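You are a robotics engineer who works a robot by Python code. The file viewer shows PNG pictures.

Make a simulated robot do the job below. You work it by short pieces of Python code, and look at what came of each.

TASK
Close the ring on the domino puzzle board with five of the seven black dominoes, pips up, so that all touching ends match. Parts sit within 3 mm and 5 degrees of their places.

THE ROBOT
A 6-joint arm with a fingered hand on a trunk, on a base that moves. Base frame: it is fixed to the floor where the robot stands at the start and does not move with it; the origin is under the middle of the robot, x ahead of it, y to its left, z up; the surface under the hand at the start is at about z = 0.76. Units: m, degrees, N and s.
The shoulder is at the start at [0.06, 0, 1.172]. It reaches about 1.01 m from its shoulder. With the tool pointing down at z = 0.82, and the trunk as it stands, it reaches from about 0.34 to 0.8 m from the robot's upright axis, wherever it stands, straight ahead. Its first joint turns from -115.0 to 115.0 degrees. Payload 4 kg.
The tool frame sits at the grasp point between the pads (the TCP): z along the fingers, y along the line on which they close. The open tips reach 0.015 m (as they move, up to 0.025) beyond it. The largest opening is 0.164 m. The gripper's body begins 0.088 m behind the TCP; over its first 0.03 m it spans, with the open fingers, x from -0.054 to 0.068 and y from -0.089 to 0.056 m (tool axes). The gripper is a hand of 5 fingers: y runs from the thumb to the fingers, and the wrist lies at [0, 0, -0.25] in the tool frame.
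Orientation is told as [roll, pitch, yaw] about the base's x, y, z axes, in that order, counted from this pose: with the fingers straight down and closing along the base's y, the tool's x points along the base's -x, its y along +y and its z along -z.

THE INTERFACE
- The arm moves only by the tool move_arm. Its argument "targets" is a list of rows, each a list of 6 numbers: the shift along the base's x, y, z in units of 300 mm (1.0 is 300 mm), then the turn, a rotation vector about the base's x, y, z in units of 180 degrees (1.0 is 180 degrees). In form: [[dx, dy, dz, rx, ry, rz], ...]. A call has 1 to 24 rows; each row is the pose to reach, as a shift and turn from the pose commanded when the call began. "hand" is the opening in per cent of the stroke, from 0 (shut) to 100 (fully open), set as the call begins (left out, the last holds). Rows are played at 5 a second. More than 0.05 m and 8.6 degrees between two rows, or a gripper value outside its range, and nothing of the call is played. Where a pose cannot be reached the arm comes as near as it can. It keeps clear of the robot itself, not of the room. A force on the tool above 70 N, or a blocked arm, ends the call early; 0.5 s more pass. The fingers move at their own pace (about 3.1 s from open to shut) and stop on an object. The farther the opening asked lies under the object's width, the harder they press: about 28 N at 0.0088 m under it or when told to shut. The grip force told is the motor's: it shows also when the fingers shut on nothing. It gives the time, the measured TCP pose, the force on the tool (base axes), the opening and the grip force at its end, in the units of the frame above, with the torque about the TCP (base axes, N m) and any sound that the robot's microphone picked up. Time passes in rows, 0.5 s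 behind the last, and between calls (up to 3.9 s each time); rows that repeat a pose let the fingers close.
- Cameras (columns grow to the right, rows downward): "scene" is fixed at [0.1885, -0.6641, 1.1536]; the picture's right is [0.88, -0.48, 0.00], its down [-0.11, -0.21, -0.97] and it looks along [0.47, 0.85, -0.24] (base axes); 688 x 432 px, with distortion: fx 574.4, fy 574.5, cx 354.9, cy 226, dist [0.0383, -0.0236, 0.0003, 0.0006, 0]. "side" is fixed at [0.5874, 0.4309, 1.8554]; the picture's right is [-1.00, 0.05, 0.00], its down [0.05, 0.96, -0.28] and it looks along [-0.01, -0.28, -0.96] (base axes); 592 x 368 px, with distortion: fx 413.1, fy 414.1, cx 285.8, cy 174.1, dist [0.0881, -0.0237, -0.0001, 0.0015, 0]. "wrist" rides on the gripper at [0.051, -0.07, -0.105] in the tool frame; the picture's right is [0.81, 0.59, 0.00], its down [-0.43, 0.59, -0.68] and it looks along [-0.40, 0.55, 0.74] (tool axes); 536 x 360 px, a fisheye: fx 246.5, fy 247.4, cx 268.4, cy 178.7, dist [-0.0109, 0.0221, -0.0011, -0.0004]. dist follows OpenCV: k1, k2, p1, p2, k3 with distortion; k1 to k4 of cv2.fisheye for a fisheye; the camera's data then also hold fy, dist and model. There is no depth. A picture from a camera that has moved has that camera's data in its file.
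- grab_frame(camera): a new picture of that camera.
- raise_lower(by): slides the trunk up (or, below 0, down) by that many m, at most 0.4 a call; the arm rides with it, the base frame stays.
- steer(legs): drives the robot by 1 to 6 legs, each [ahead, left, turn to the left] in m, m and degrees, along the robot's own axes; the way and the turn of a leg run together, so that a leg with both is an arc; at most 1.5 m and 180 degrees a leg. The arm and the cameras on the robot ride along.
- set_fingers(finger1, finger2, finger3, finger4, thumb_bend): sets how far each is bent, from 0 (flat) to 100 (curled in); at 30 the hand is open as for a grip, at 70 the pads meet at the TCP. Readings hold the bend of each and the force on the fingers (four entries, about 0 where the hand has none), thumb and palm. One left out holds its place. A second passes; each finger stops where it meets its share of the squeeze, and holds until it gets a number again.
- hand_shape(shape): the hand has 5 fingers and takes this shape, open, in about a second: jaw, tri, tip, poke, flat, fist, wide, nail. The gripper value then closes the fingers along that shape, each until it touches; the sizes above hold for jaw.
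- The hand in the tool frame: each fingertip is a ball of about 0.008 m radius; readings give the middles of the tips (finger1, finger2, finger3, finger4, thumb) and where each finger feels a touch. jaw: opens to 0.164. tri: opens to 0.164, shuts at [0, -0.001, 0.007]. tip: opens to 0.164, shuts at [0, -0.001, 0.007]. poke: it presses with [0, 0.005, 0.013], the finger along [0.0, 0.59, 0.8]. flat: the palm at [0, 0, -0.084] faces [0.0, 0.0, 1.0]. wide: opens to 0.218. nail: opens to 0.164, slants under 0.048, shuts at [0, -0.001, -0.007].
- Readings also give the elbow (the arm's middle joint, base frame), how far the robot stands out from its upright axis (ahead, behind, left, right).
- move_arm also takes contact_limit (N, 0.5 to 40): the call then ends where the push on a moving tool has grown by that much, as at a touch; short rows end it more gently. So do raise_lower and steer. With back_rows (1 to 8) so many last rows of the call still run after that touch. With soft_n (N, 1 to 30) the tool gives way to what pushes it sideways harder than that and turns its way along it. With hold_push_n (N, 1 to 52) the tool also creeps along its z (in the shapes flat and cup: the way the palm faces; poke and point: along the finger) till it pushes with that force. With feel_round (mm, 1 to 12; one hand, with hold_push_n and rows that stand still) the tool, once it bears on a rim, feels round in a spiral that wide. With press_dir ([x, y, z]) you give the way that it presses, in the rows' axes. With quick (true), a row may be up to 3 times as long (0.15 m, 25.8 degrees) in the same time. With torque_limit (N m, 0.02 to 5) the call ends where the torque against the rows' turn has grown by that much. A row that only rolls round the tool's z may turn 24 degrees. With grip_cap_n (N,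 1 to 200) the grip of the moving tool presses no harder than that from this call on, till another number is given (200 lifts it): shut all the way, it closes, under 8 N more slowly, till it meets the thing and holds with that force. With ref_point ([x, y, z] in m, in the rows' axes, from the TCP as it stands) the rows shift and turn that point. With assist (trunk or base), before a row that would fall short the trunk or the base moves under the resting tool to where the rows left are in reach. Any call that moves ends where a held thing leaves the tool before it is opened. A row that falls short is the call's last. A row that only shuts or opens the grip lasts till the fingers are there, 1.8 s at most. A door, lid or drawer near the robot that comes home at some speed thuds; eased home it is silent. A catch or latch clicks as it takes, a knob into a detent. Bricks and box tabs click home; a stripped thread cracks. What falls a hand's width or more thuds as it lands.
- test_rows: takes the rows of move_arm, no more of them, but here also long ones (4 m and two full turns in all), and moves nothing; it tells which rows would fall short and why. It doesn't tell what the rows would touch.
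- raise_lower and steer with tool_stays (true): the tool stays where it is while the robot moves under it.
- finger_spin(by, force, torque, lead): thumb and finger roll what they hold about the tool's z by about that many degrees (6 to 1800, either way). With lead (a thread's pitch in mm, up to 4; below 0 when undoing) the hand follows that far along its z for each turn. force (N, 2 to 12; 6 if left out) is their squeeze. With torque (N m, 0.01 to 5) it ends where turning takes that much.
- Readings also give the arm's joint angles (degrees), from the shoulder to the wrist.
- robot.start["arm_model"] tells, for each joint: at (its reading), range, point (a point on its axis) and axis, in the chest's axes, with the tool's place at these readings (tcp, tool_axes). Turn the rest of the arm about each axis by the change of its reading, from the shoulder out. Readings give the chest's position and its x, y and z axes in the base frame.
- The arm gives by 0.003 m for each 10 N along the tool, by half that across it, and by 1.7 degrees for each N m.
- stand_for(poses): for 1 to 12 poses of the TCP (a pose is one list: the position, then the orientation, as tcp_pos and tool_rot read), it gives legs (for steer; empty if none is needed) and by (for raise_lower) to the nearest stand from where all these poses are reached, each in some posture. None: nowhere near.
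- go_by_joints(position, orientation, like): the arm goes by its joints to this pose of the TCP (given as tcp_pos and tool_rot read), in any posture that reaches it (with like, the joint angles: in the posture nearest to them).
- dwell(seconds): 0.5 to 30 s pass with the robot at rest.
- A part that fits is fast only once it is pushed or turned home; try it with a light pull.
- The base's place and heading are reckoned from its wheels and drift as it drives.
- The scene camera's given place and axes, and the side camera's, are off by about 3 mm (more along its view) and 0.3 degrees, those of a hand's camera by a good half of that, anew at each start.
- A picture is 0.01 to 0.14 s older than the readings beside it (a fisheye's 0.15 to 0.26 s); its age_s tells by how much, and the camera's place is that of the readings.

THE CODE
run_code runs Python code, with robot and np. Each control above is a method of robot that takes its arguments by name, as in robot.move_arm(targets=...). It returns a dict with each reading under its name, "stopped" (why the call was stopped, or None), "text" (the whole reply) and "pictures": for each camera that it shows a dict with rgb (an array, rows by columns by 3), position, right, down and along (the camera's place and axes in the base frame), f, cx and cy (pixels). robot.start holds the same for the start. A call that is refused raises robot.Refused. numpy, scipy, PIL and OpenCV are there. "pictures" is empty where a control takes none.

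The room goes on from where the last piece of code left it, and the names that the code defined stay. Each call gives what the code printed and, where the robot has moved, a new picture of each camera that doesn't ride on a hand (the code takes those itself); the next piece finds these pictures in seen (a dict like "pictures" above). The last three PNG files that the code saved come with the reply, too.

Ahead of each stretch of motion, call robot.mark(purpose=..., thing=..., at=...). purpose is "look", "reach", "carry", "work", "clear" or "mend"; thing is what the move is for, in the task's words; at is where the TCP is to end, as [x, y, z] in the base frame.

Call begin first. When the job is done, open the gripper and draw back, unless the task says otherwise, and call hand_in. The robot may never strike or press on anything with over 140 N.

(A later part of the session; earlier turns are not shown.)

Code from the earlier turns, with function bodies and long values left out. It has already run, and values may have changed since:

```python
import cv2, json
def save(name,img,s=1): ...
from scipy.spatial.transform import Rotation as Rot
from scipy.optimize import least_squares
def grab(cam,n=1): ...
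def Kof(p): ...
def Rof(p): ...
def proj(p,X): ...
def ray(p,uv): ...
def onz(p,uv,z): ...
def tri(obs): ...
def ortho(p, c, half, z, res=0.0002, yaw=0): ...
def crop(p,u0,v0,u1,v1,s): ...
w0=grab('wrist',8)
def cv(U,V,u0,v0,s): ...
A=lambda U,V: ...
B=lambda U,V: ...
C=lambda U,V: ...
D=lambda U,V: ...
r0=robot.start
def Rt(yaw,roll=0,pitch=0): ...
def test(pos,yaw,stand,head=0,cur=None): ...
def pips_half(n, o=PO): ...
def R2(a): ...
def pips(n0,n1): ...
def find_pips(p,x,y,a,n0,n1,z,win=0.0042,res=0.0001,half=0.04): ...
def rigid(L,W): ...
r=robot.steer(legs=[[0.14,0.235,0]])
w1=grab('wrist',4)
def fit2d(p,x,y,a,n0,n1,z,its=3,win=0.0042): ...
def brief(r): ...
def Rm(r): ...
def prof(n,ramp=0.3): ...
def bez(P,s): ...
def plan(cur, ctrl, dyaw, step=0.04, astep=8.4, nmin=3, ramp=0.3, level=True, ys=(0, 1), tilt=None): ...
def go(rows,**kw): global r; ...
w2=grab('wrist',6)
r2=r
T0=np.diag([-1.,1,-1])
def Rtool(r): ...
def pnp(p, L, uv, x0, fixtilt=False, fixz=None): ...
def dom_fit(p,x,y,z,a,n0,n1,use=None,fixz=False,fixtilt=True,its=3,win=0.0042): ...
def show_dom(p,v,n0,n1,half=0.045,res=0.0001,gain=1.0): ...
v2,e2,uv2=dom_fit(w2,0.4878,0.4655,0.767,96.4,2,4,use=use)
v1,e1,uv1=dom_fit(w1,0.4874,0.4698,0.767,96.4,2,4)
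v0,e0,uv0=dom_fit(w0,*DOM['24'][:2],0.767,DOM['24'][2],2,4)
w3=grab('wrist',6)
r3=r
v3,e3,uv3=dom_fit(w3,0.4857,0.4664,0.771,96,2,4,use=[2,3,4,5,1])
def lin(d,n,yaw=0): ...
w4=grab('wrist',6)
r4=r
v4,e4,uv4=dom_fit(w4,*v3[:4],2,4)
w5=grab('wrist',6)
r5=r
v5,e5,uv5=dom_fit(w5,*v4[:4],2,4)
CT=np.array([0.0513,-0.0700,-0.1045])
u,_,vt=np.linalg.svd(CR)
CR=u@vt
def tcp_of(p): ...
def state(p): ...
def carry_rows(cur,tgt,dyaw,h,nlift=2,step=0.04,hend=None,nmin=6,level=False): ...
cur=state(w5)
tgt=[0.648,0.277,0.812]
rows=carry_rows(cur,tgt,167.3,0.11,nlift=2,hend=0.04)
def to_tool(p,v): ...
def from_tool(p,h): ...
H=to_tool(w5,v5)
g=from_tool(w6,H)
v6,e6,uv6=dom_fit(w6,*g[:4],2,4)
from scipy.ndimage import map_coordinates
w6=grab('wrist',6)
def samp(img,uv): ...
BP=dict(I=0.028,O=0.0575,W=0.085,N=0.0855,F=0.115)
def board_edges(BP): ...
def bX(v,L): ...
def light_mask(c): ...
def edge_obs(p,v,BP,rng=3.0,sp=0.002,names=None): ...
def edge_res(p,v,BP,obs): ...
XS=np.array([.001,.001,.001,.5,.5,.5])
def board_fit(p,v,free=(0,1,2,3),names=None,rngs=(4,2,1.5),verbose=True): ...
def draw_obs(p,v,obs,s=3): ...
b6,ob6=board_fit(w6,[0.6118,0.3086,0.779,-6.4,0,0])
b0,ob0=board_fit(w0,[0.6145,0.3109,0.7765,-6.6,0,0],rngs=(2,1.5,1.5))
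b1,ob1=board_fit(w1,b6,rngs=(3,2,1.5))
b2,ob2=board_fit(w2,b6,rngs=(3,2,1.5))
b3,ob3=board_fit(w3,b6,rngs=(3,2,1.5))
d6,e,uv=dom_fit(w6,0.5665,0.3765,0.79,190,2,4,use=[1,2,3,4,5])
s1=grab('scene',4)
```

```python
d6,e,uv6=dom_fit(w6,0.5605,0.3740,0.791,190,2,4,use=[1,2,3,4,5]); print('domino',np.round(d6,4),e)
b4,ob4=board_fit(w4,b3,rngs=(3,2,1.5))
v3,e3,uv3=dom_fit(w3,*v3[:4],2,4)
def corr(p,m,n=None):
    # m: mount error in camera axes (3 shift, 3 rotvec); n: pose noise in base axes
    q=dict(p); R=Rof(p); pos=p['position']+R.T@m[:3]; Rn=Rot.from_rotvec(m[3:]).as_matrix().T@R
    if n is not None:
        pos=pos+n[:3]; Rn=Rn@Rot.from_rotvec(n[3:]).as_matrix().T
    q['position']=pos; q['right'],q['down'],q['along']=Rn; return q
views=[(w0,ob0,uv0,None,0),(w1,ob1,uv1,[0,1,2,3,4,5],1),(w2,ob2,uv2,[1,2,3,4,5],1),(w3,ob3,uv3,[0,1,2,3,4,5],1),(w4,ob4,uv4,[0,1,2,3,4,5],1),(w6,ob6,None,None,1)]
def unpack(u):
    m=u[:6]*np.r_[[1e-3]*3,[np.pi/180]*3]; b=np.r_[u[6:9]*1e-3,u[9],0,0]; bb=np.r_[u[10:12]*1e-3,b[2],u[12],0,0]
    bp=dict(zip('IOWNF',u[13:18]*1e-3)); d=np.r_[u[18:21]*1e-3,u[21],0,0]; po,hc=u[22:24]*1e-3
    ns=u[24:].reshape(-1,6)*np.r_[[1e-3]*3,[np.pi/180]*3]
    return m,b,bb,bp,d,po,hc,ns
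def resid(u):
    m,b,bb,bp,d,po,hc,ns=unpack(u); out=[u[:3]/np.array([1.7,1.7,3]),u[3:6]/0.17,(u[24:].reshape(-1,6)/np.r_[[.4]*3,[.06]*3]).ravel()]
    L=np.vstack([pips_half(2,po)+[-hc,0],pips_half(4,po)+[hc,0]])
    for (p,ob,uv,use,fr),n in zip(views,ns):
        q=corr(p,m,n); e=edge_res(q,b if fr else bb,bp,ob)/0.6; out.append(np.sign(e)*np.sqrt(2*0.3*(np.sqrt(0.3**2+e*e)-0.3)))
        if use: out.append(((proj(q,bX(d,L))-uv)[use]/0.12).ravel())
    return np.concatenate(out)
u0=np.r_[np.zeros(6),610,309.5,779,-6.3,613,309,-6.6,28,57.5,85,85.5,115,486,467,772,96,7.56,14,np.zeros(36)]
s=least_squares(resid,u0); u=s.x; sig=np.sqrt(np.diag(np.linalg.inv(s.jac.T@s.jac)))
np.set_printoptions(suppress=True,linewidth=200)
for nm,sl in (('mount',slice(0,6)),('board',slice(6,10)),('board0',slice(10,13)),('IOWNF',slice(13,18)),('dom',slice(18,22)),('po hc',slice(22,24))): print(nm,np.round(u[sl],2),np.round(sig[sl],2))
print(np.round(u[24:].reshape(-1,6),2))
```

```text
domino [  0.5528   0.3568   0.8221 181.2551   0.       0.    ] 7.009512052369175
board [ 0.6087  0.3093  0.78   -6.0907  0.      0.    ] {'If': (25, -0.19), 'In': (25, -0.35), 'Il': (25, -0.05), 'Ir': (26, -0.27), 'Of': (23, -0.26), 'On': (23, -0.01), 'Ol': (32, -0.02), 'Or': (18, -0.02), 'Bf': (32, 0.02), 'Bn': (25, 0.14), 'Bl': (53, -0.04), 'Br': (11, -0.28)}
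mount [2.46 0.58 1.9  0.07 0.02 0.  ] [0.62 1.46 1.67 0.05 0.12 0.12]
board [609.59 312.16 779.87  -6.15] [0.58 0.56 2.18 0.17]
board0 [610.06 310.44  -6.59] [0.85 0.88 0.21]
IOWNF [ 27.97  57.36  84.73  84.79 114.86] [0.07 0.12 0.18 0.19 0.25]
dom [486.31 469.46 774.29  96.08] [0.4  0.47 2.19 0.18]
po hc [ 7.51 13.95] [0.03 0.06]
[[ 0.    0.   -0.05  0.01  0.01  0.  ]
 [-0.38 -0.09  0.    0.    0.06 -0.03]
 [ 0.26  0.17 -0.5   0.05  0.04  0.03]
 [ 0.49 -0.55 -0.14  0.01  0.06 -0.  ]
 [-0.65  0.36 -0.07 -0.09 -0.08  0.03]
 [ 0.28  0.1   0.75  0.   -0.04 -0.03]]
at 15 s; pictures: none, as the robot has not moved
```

```python
M=u[:6]*np.r_[[1e-3]*3,[np.pi/180]*3]
BP=dict(I=0.02805,O=0.0575,W=0.085,N=0.085,F=0.1152); PO=0.00754; HC=0.014
def dom_from_px(p,px,n0,n1,x0,**kw):
    use=list(px); L=np.c_[pips(n0,n1),np.zeros(n0+n1)]
    v,e=pnp(p,L[use],np.array([px[i] for i in use]),x0,fixtilt=True)
    return dom_fit(p,*v[:4],n0,n1,use=use,**kw)
q6=corr(w6,M)
b6,ob6=board_fit(q6,b6)
px={i:(np.array(a)+.5)/2-.5 for i,a in {1:(567,254),2:(591,232),3:(563,208),4:(618,207),5:(591,182)}.items()}
d6,e,uv6=dom_from_px(q6,px,2,4,[0.56,0.375,0.79,190]); print('domino',np.round(d6,4),e,'thickness',d6[2]-b6[2])
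print(dom_fit(q6,*d6[:4],2,4,use=[1,2,3,4,5],fixtilt=False)[:2])
q1=corr(w1,M); b1,_=board_fit(q1,b6); rd,e,_=dom_fit(q1,0.659,0.335,0.788,83.8,2,6); print('red',np.round(rd,4),e)
def box_draw(p,v,t,s,u0,v0,u1,v1,gain=1.6,hl=0.028,hw=0.014):
    im=(255*(crop(p,u0,v0,u1,v1,s)/255)**(1/gain)).astype(np.uint8).copy()
    c=np.array([[hl,hw],[hl,-hw],[-hl,-hw],[-hl,hw]])
    for z,col in ((0,(255,255,0)),(-t,(0,255,255))):
        for i in range(4):
            L=np.c_[c[i]+np.linspace(0,1,14)[:,None]*(c[(i+1)%4]-c[i]),np.full(14,z)]
            for q in (proj(p,bX(v,L))-[u0,v0]+.5)*s-.5: cv2.circle(im,(int(round(q[0])),int(round(q[1]))),2,col,-1)
    return im
save('a.png',box_draw(q6,d6,0.012,10,240,65,335,155))
q3=corr(w3,M); v3,e,_=dom_fit(q3,*v3[:4],2,4); print(v3)
save('b.png',box_draw(q3,v3,0.012,9,205,88,330,190,gain=2))
save('c.png',crop(q6,95,0,255,130,7))
```

```text
board [ 0.6094  0.3121  0.7784 -6.0656  0.      0.    ] {'If': (24, -0.05), 'In': (26, 0.21), 'Il': (24, 0.17), 'Ir': (26, 0.14), 'Of': (28, 0.01), 'On': (24, 0.46), 'Or': (40, 0.11), 'Bf': (61, -0.0), 'Bn': (36, -0.0), 'Bl': (3, -0.0), 'Br': (54, 0.05)}
domino [  0.57     0.3765   0.7885 190.0341   0.       0.    ] 0.08300316705893684 thickness 0.010107701811427172
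(array([  0.56993987,   0.37622828,   0.78913176, 189.95564331,   1.36717399,   0.24713195]), np.float64(0.06044661190864506))
board [ 0.6106  0.3122  0.7792 -6.18    0.      0.    ] {'If': (26, 0.01), 'In': (6, 0.1), 'Il': (26, 0.11), 'Of': (46, 0.14), 'On': (11, 0.29), 'Ol': (55, 0.06), 'Bf': (43, 0.1), 'Bn': (18, -0.01), 'Bl': (98, 0.02), 'Br': (5, 0.12)}
red [ 0.6568  0.336   0.786  83.8275  0.      0.    ] 0.06363855019342257
[ 0.48618854  0.46983678  0.77409034 96.15961465  0.          0.        ]
at 15 s; pictures: a.png, b.png, c.png
```

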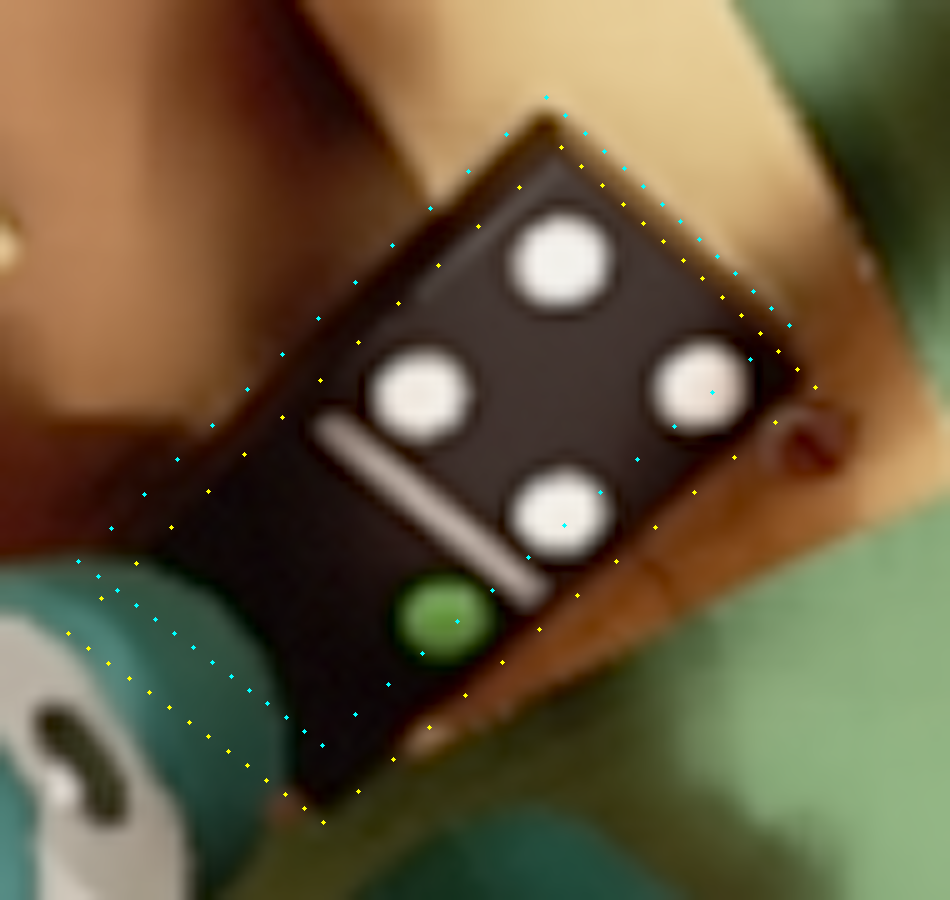

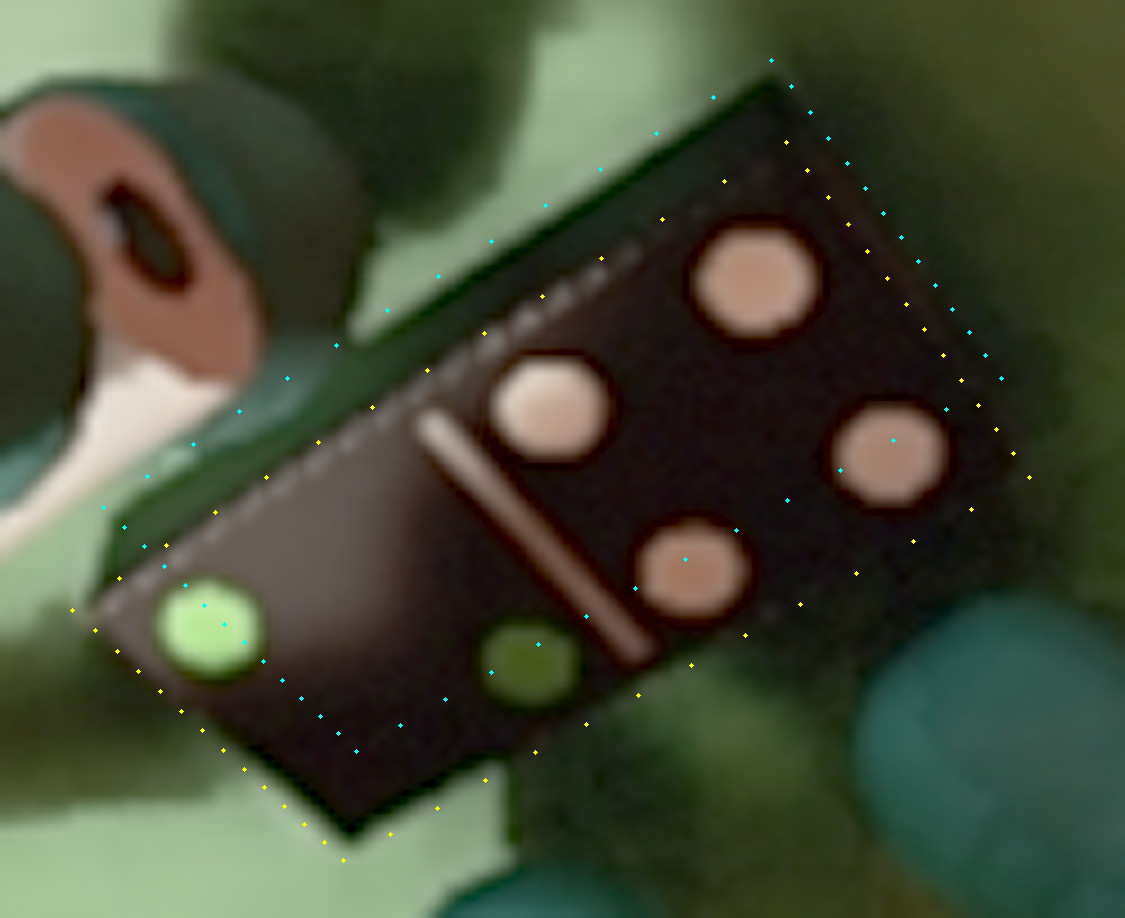

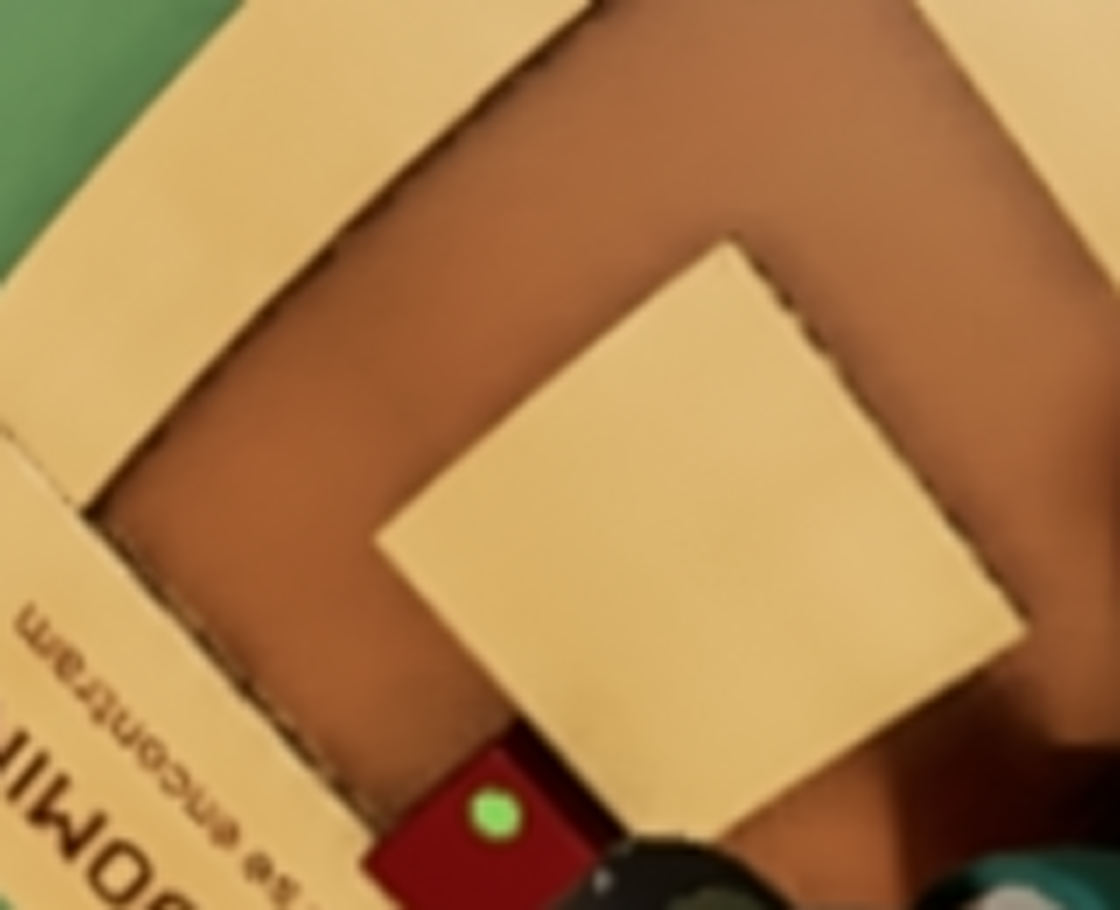

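```python
robot.mark(purpose='mend',thing='black domino 2-4',at=[0.570,0.378,0.785])
r=robot.hand_shape(shape='nail'); brief(r)
cur=state(w6)
tgt=np.array([0.5697,0.3785,0.812])
rows=plan(cur,[[tgt[0],tgt[1],0.845],tgt],10.0-cur['tool_rot'][2],step=0.012,nmin=8)
print(len(rows)); go(rows,hand=25)
w7=grab('wrist',3); w7=grab('wrist',6); r7=r; save('a.png',w7['rgb'],2)
s1=grab('scene',6); save('c.png',crop(s1,215,190,345,310,8))
```

```text
t 16.2 stop None tcp [0.5765, 0.3625, 0.8573] rot [-0.2, 0.1, -2.0] F [-0.2, -0.8, 0.0] w 0.1549 gf 0.1
  bend [0.0, 32.0, 32.0, 0.0, 32.0] ff [0.1, 0.1, 0.0, 0.0, 0.0, 0.0] tips [[0.1131, -0.0356, -0.0101], [0.0495, 0.07, 0.0089], [-0.0502, 0.0693, 0.0087], [-0.1124, -0.0362, -0.011], [-0.0003, -0.0851, 0.009]]
   ['joint angles: [-19.7, 28.8, 0.0, 127.1, -0.4, 24.1, -67.8]']
8
t 18.3 stop None tcp [0.5686, 0.3785, 0.8111] rot [0.4, -0.1, 10.1] F [0.7, 0.7, 0.1] w 0.0579 gf 0.0
  bend [0.0, 62.0, 62.0, 0.0, 50.0] ff [0.1, 0.0, 0.1, 0.1, 0.1, 0.0] tips [[0.1131, -0.0356, -0.0101], [0.0193, 0.0253, -0.0066], [-0.0187, 0.0257, -0.0065], [-0.1124, -0.0362, -0.011], [-0.0005, -0.0401, 0.0033]]
   ['joint angles: [-21.9, 35.8, 0.0, 126.1, 1.1, 17.8, -79.1]', "joints allow a turn about the tool's z of: [250.0, -90.0]"]
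at 19 s; pictures: scene, side, a.png, c.png
```

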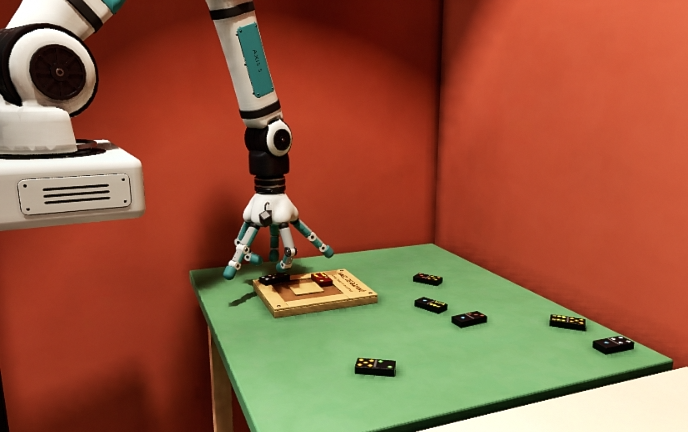

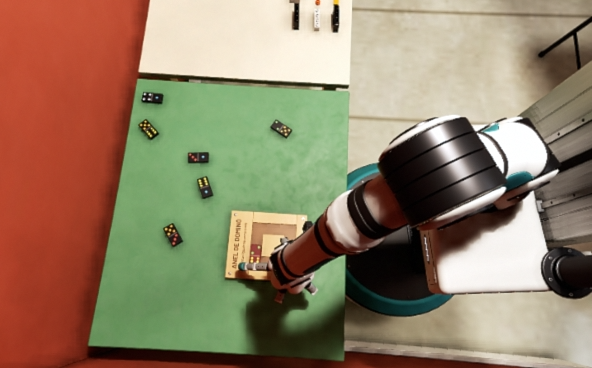

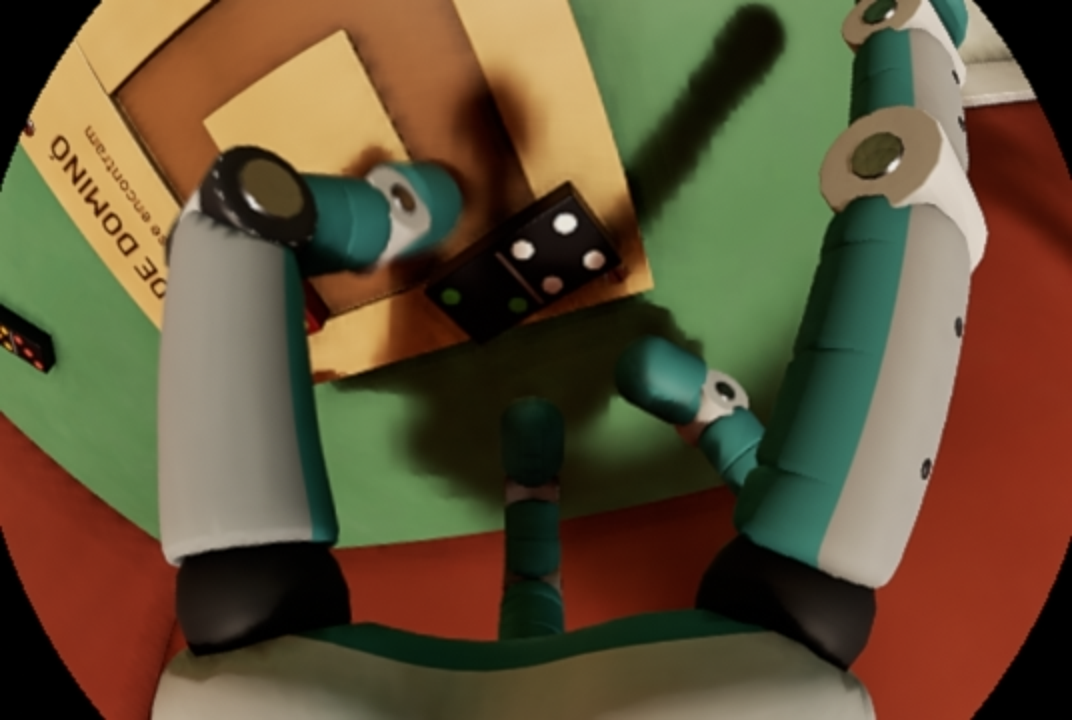

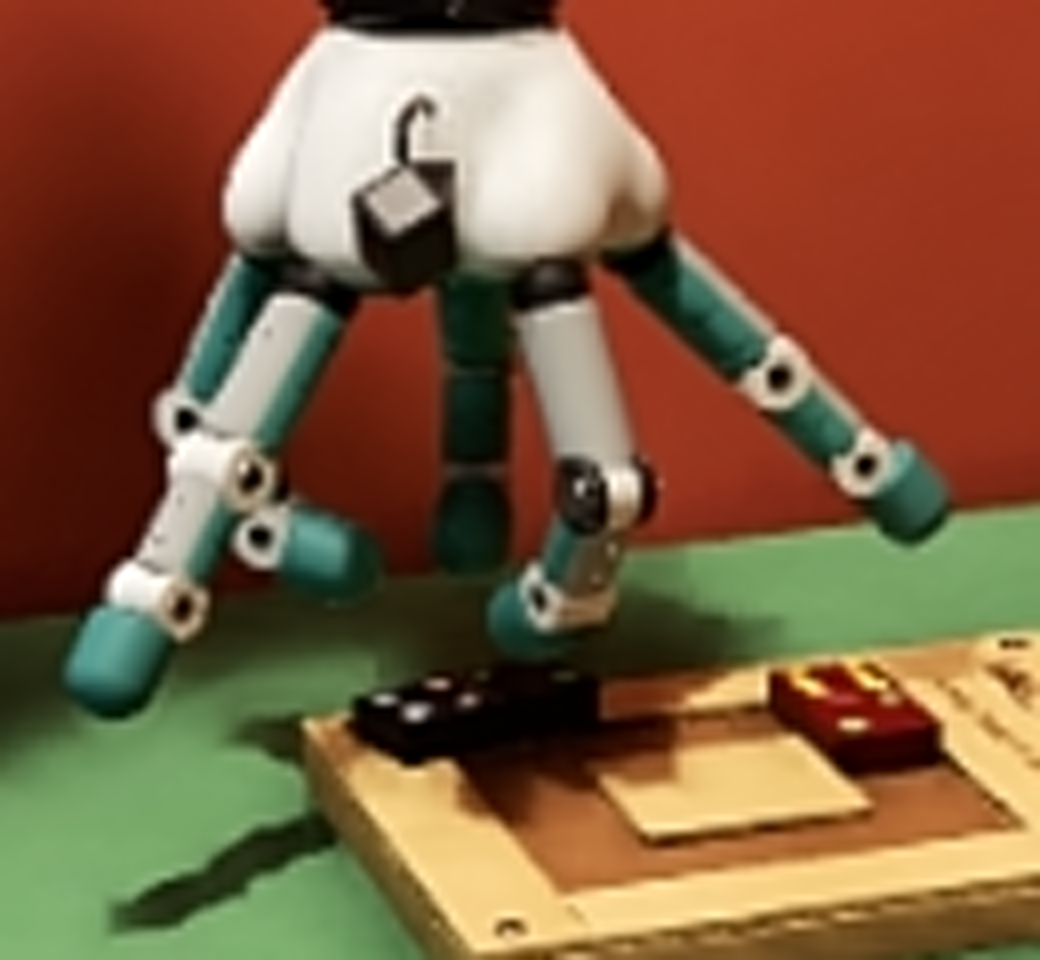

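```python
w7=grab('wrist',6); q7=corr(w7,M); save('a.png',w7['rgb'],2)
b7,ob7=board_fit(q7,b6); d7,e,_=dom_fit(q7,*d6[:4],2,4); print(np.round(d7,4),e,'thickness',d7[2]-b7[2])
print(dom_fit(q7,*d7[:4],2,4,fixtilt=False)[:2])
print(tcp_of(w7))
print(robot.test_rows(targets=[[0,0,0,0,0,0]])['text'])
s1=grab('scene',6); save('c.png',crop(s1,215,190,345,310,8))
```

```text
board [ 0.6092  0.3117  0.7813 -6.2016  0.      0.    ] {'If': (5, 0.09), 'In': (21, 0.09), 'Ir': (26, 0.15), 'Of': (24, 0.02), 'On': (15, 0.63), 'Ol': (15, -0.17), 'Or': (22, 0.03), 'Bf': (55, -0.07), 'Bn': (30, 0.04), 'Bl': (13, 0.19)}
[  0.5691   0.3726   0.7952 184.4486   0.       0.    ] 1.9113289340507327 thickness 0.013907530789971312
(array([  0.56780092,   0.3702596 ,   0.79938102, 187.97932179,   0.98480735,  -7.84253003]), np.float64(1.6039383248593422))
(array([0.56859602, 0.37911477, 0.81395516]), array([ 0.26075292, -0.04603777,  9.97870781]))
every row is in reach
fingertips at the last pose, as now bent (base frame): [[0.466, 0.323, 0.821], [0.548, 0.397, 0.821], [0.582, 0.403, 0.821], [0.685, 0.361, 0.822], [0.574, 0.347, 0.818]]
at 19 s; pictures: scene, side, a.png, c.png
```

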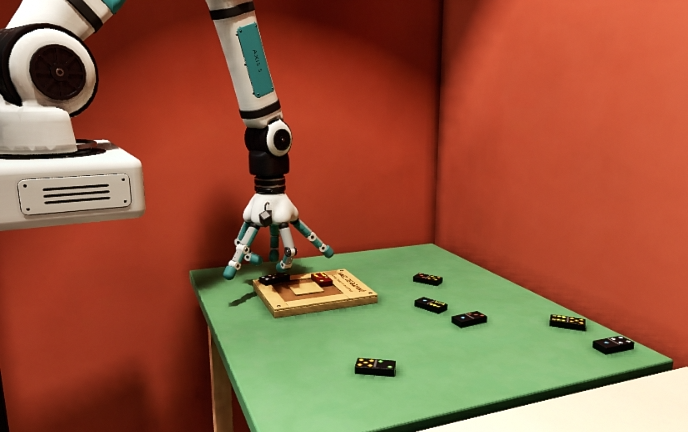

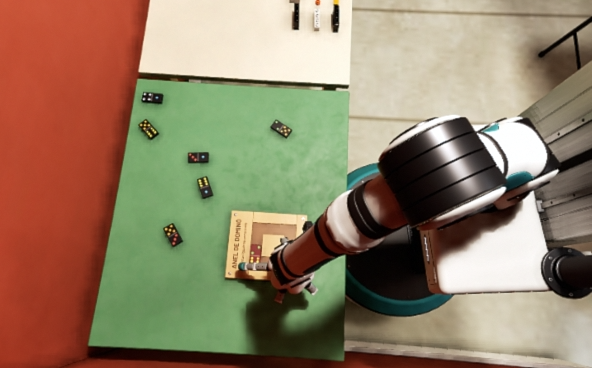

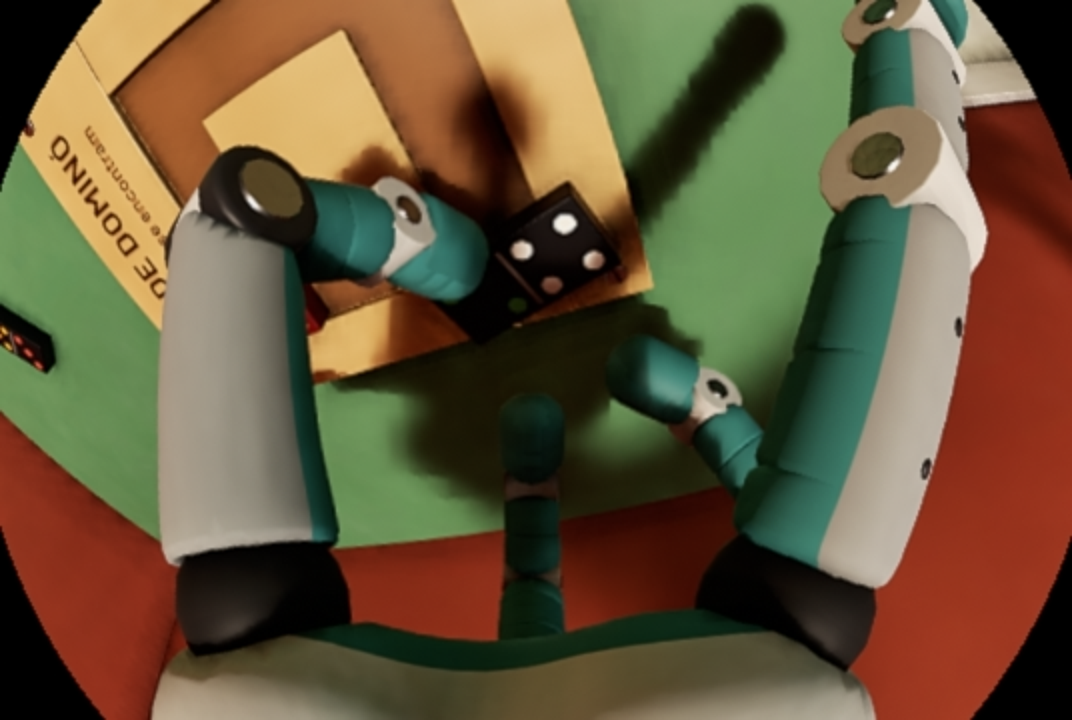

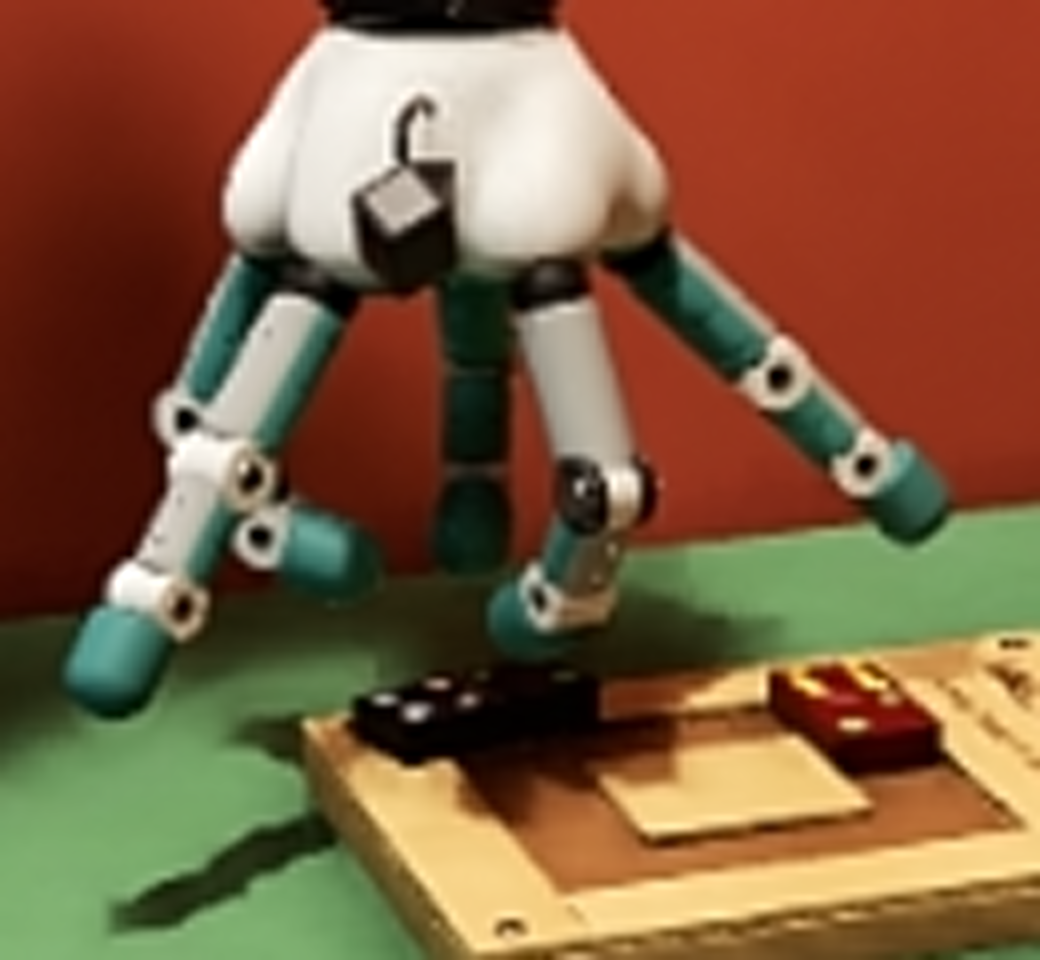

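```python
d7,e,_=dom_fit(q7,*d6[:4],2,4,use=[1,2,3,4,5]); print(np.round(d7,4),e,'thickness',d7[2]-b7[2])
t7,e7=tcp_of(w7)
ty=np.array([np.cos(np.radians(100)),np.sin(np.radians(100)),0]); tx=np.array([np.cos(np.radians(10)),np.sin(np.radians(10)),0])
goal=np.r_[d7[:2],0]+0.0035*ty+0.003*tx; dxy=goal[:2]-t7[:2]; print(dxy)
rows=[]
for k,dz in enumerate([-0.005,-0.010,-0.015,-0.020,-0.025,-0.029,-0.032,-0.034,-0.036,-0.038,-0.040]):
    s=min(1,(k+1)/3); rows.append([dxy[0]*s/0.3,dxy[1]*s/0.3,dz/0.3,0,0,2.5*s/180])
go(rows,contact_limit=2.5)
w8=grab('wrist',6); q8=corr(w8,M); r8=r; save('a.png',w8['rgb'],2); print(tcp_of(w8))
s1=grab('scene',6); save('c.png',crop(s1,215,215,345,320,8))
```

```text
[  0.5699   0.376    0.792  189.9319   0.       0.    ] 0.17743579947993168 thickness 0.010761660515977045
[0.00361783 0.00084671]
t 21.4 stop stopped in row 11: the force on the tool changed by as much as was asked; the commanded pose now lies on the row's line, as far along as the tool got tcp [0.5716, 0.3775, 0.7794] rot [0.0, -0.3, 12.5] F [-0.8, 0.0, 1.5] w 0.0405 gf 0.0
  bend [0.0, 65.0, 65.0, 0.0, 54.0] ff [0.0, 1.4, 0.4, 0.0, 0.1, 0.0] tips [[0.1123, -0.0366, -0.0107], [0.0165, 0.023, -0.0074], [-0.0171, 0.0236, -0.0071], [-0.1124, -0.0362, -0.011], [0.0008, -0.0278, -0.0064]]
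   ['touch: [-, [0.0149, 0.0207, 0.0001], [-0.0153, 0.0181, 0.001], -, -]', 'joint angles: [-22.0, 41.5, 0.0, 123.7, -0.1, 14.5, -80.0]', "joints allow a turn about the tool's z of: [250.0, -90.0]", "stopped in row 11: the force on the tool changed by as much as was asked; the commanded pose now lies on the row's line, as far along as the tool got"]
(array([0.57257908, 0.37911385, 0.77942584]), array([-0.09628126, -0.14645398, 12.32641675]))
at 21 s; pictures: scene, side, a.png, c.png
```

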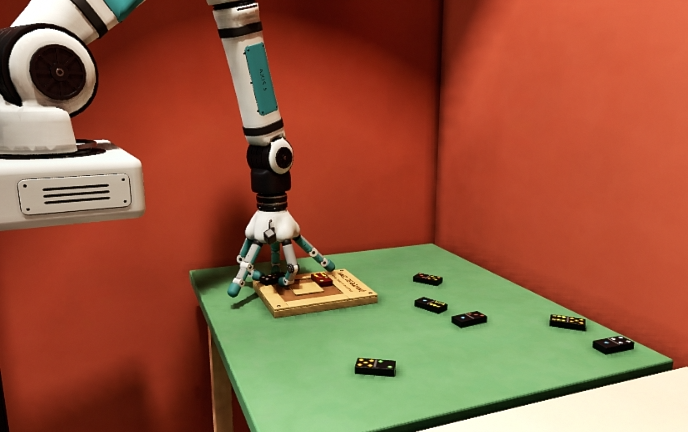

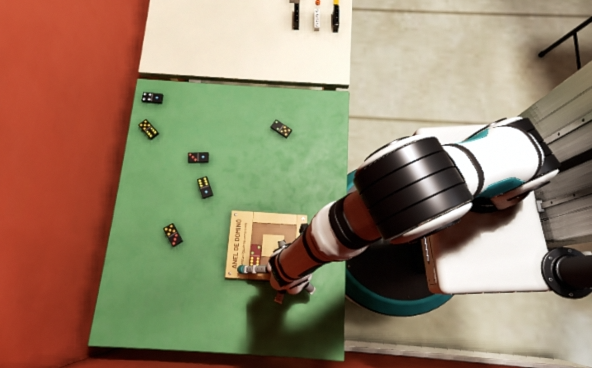

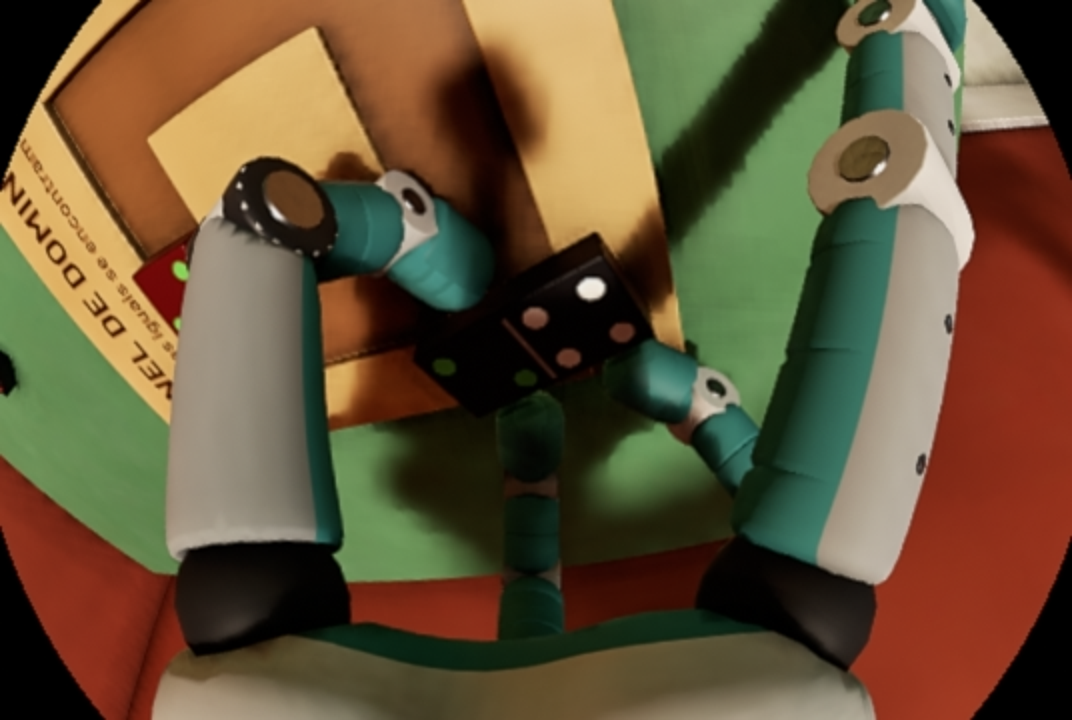

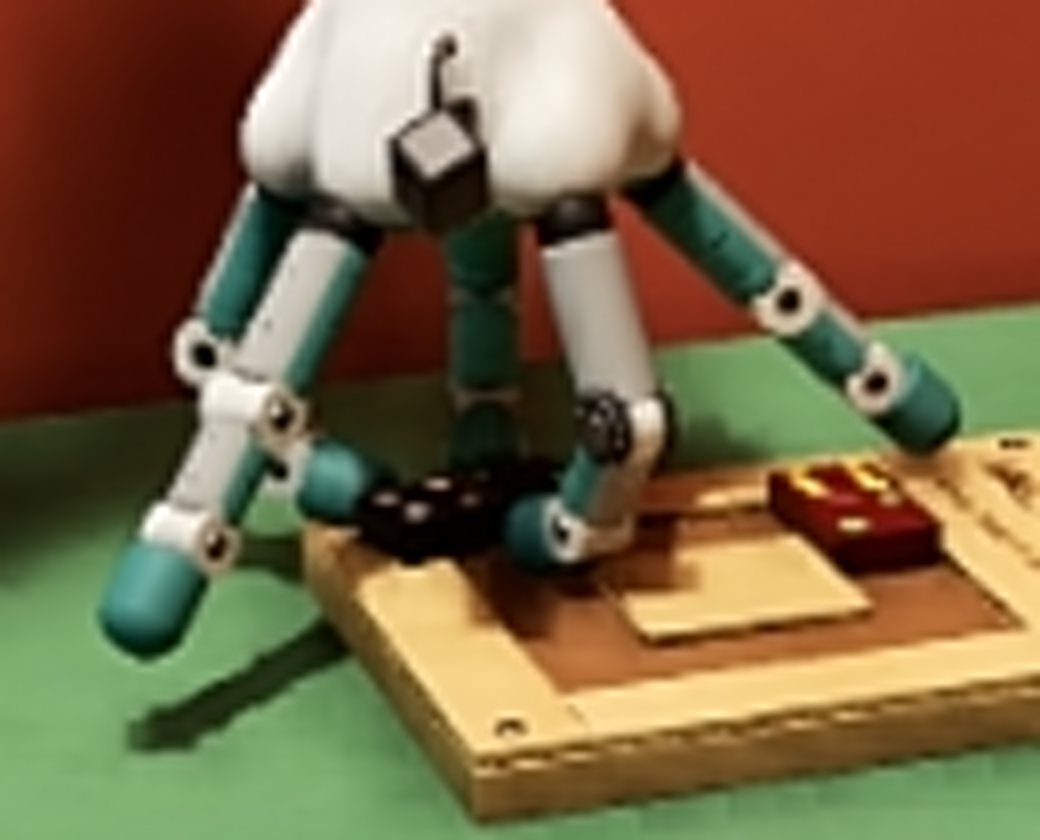

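```python
go([[0,0,0,0,0,0]]*3,hand=0,grip_cap_n=5,hold_push_n=2)
grab('wrist',3); w9=grab('wrist',6); q9=corr(w9,M); r9=r; save('a.png',w9['rgb'],2); print(tcp_of(w9))
s1=grab('scene',6); save('c.png',crop(s1,215,215,345,320,8))
d8,e,uv8=dom_fit(q8,*d6[:4],2,4); print(np.round(d8,4),e); b8,_=board_fit(q8,b6); print('T',d8[2]-b8[2])
d9,e,uv9=dom_fit(q9,*d8[:4],2,4); print(np.round(d9,4),e); print(dom_fit(q9,*d9[:4],2,4,fixtilt=False)[:2])
```

```text
t 23.1 stop None tcp [0.5714, 0.3771, 0.7796] rot [-0.2, -0.6, 12.3] F [0.5, -0.4, 2.9] w 0.029 gf 5.0
  bend [18.0, 69.0, 69.0, 12.0, 57.0] ff [0.0, 2.2, 2.7, 2.5, 4.6, 0.0] tips [[0.0992, -0.0316, 0.0007], [0.0132, 0.0181, -0.0083], [-0.0133, 0.0181, -0.0087], [-0.1057, -0.034, -0.0044], [0.0001, -0.0223, -0.0074]]
   ['mean force: [0.28, 0.48, 1.53]', 'touch: [-, [0.0133, 0.0123, -0.0054], [-0.0125, 0.011, -0.0048], [-0.1059, -0.0337, 0.002], [-0.0002, -0.0157, -0.0077]]', 'joint angles: [-22.1, 41.3, 0.0, 124.1, -1.0, 13.9, -79.0]', "joints allow a turn about the tool's z of: [250.0, -90.0]"]
(array([0.57325735, 0.37903086, 0.77940455]), array([-0.26353216, -0.47174982, 12.2960603 ]))
[  0.5697   0.3753   0.7927 190.1607   0.       0.    ] 0.12110341701560544
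board [ 0.6095  0.3117  0.7806 -6.1513  0.      0.    ] {'If': (14, 0.12), 'In': (18, 0.12), 'Ir': (26, 0.03), 'Of': (28, -0.02), 'On': (16, 0.65), 'Ol': (6, -0.39), 'Or': (20, 0.01), 'Bf': (50, -0.07), 'Bn': (33, 0.09)}
T 0.012066126684892264
[  0.5701   0.3756   0.7937 192.2512   0.       0.    ] 0.1958655852332564
(array([  0.57023706,   0.37595856,   0.79327771, 191.6545524 ,   0.7637253 ,   1.05685654]), np.float64(0.045037235977762435))
at 23 s; pictures: scene, side, a.png, c.png
```

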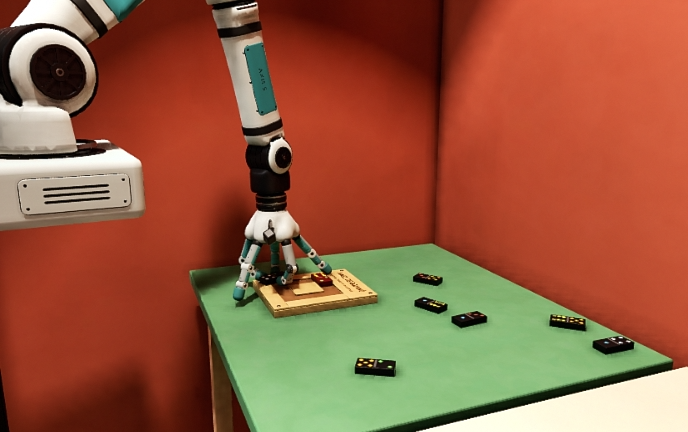

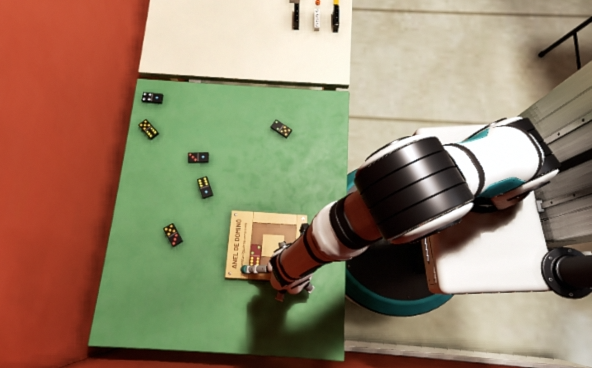

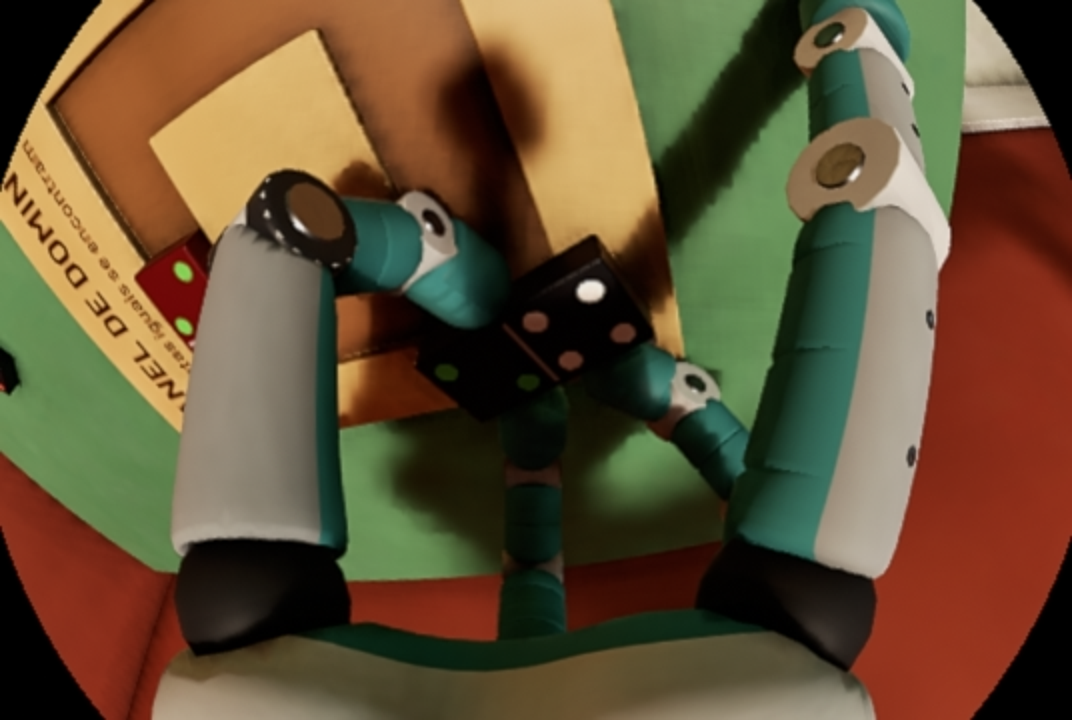

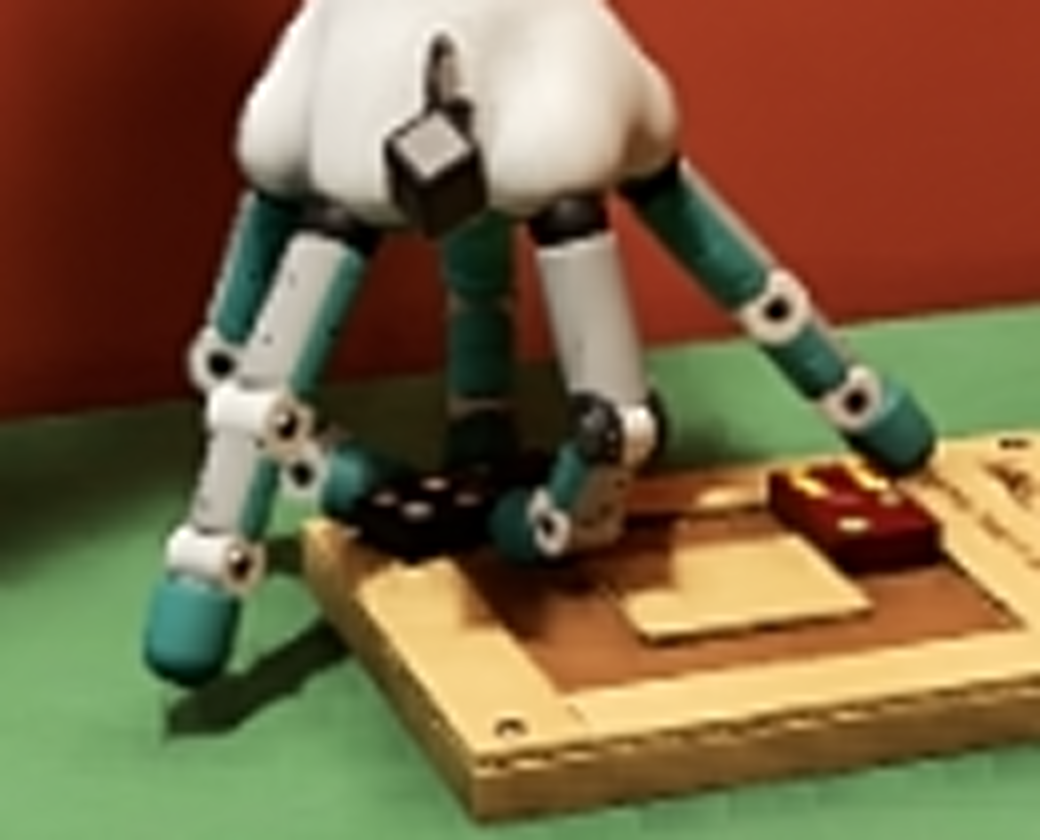

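```python
go([[0,0,z/0.3,0,0,0] for z in (0.005,0.013,0.021,0.027)])
def look(n=5):
    grab('wrist',3); p=grab('wrist',n); return p,corr(p,M)
w10,q10=look(); save('a.png',w10['rgb'],2)
def cam_rel(q,v): 
    R=Rof(q); return R@(v[:3]-q['position']),Rot.from_matrix(R)*Rt(v[3],v[4],v[5])
def cam_abs(q,h):
    R=Rof(q); E=(Rot.from_matrix(R.T)*h[1]).as_euler('xyz',degrees=True); return np.r_[q['position']+R.T@h[0],E[2],E[0],E[1]]
def held(q,h,n0,n1,use=None):
    g=cam_abs(q,h); v,e,uv=dom_fit(q,*g[:4],n0,n1,use=use,fixtilt=False)
    print('held',np.round(v,4),'err',round(e,2),'moved in hand (mm,deg)',np.round((v-g)[:3]*1000,2),np.round(((v-g)[3:]+180)%360-180,2)); return v,uv
d9,e,uv9=dom_fit(q9,*d9[:4],2,4,fixtilt=False); H=cam_rel(q9,d9)
d10,uv10=held(q10,H,2,4); print(np.round(uv10-uv9,2).tolist())
```

```text
t 24.3 stop None tcp [0.5719, 0.3781, 0.8048] rot [0.1, -0.2, 12.4] F [0.7, -0.3, -0.4] w 0.0291 gf 4.9
  bend [22.0, 69.0, 69.0, 16.0, 57.0] ff [0.0, 2.4, 2.6, 0.1, 4.6, 0.0] tips [[0.0959, -0.0309, 0.0021], [0.0126, 0.018, -0.0065], [-0.0133, 0.0181, -0.0087], [-0.1004, -0.0319, -0.0003], [0.0001, -0.0223, -0.0074]]
   ['touch: [-, [0.0122, 0.0128, -0.0056], [-0.0129, 0.011, -0.0047], -, [0.0002, -0.016, -0.0076]]', 'joint angles: [-21.8, 37.1, 0.0, 125.3, 0.3, 17.3, -80.6]', "joints allow a turn about the tool's z of: [250.0, -90.0]"]
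held [   0.57      0.3744    0.8188 -168.2684    0.3736    0.9319] err 0.06 moved in hand (mm,deg) [ 0.    0.03 -0.12] [ 0.02 -0.17  0.39]
[[0.02, 0.1], [0.06, -0.04], [-0.0, -0.23], [0.01, -0.27], [-0.05, -0.23], [-0.05, -0.32]]
at 24 s; pictures: scene, side, a.png
```

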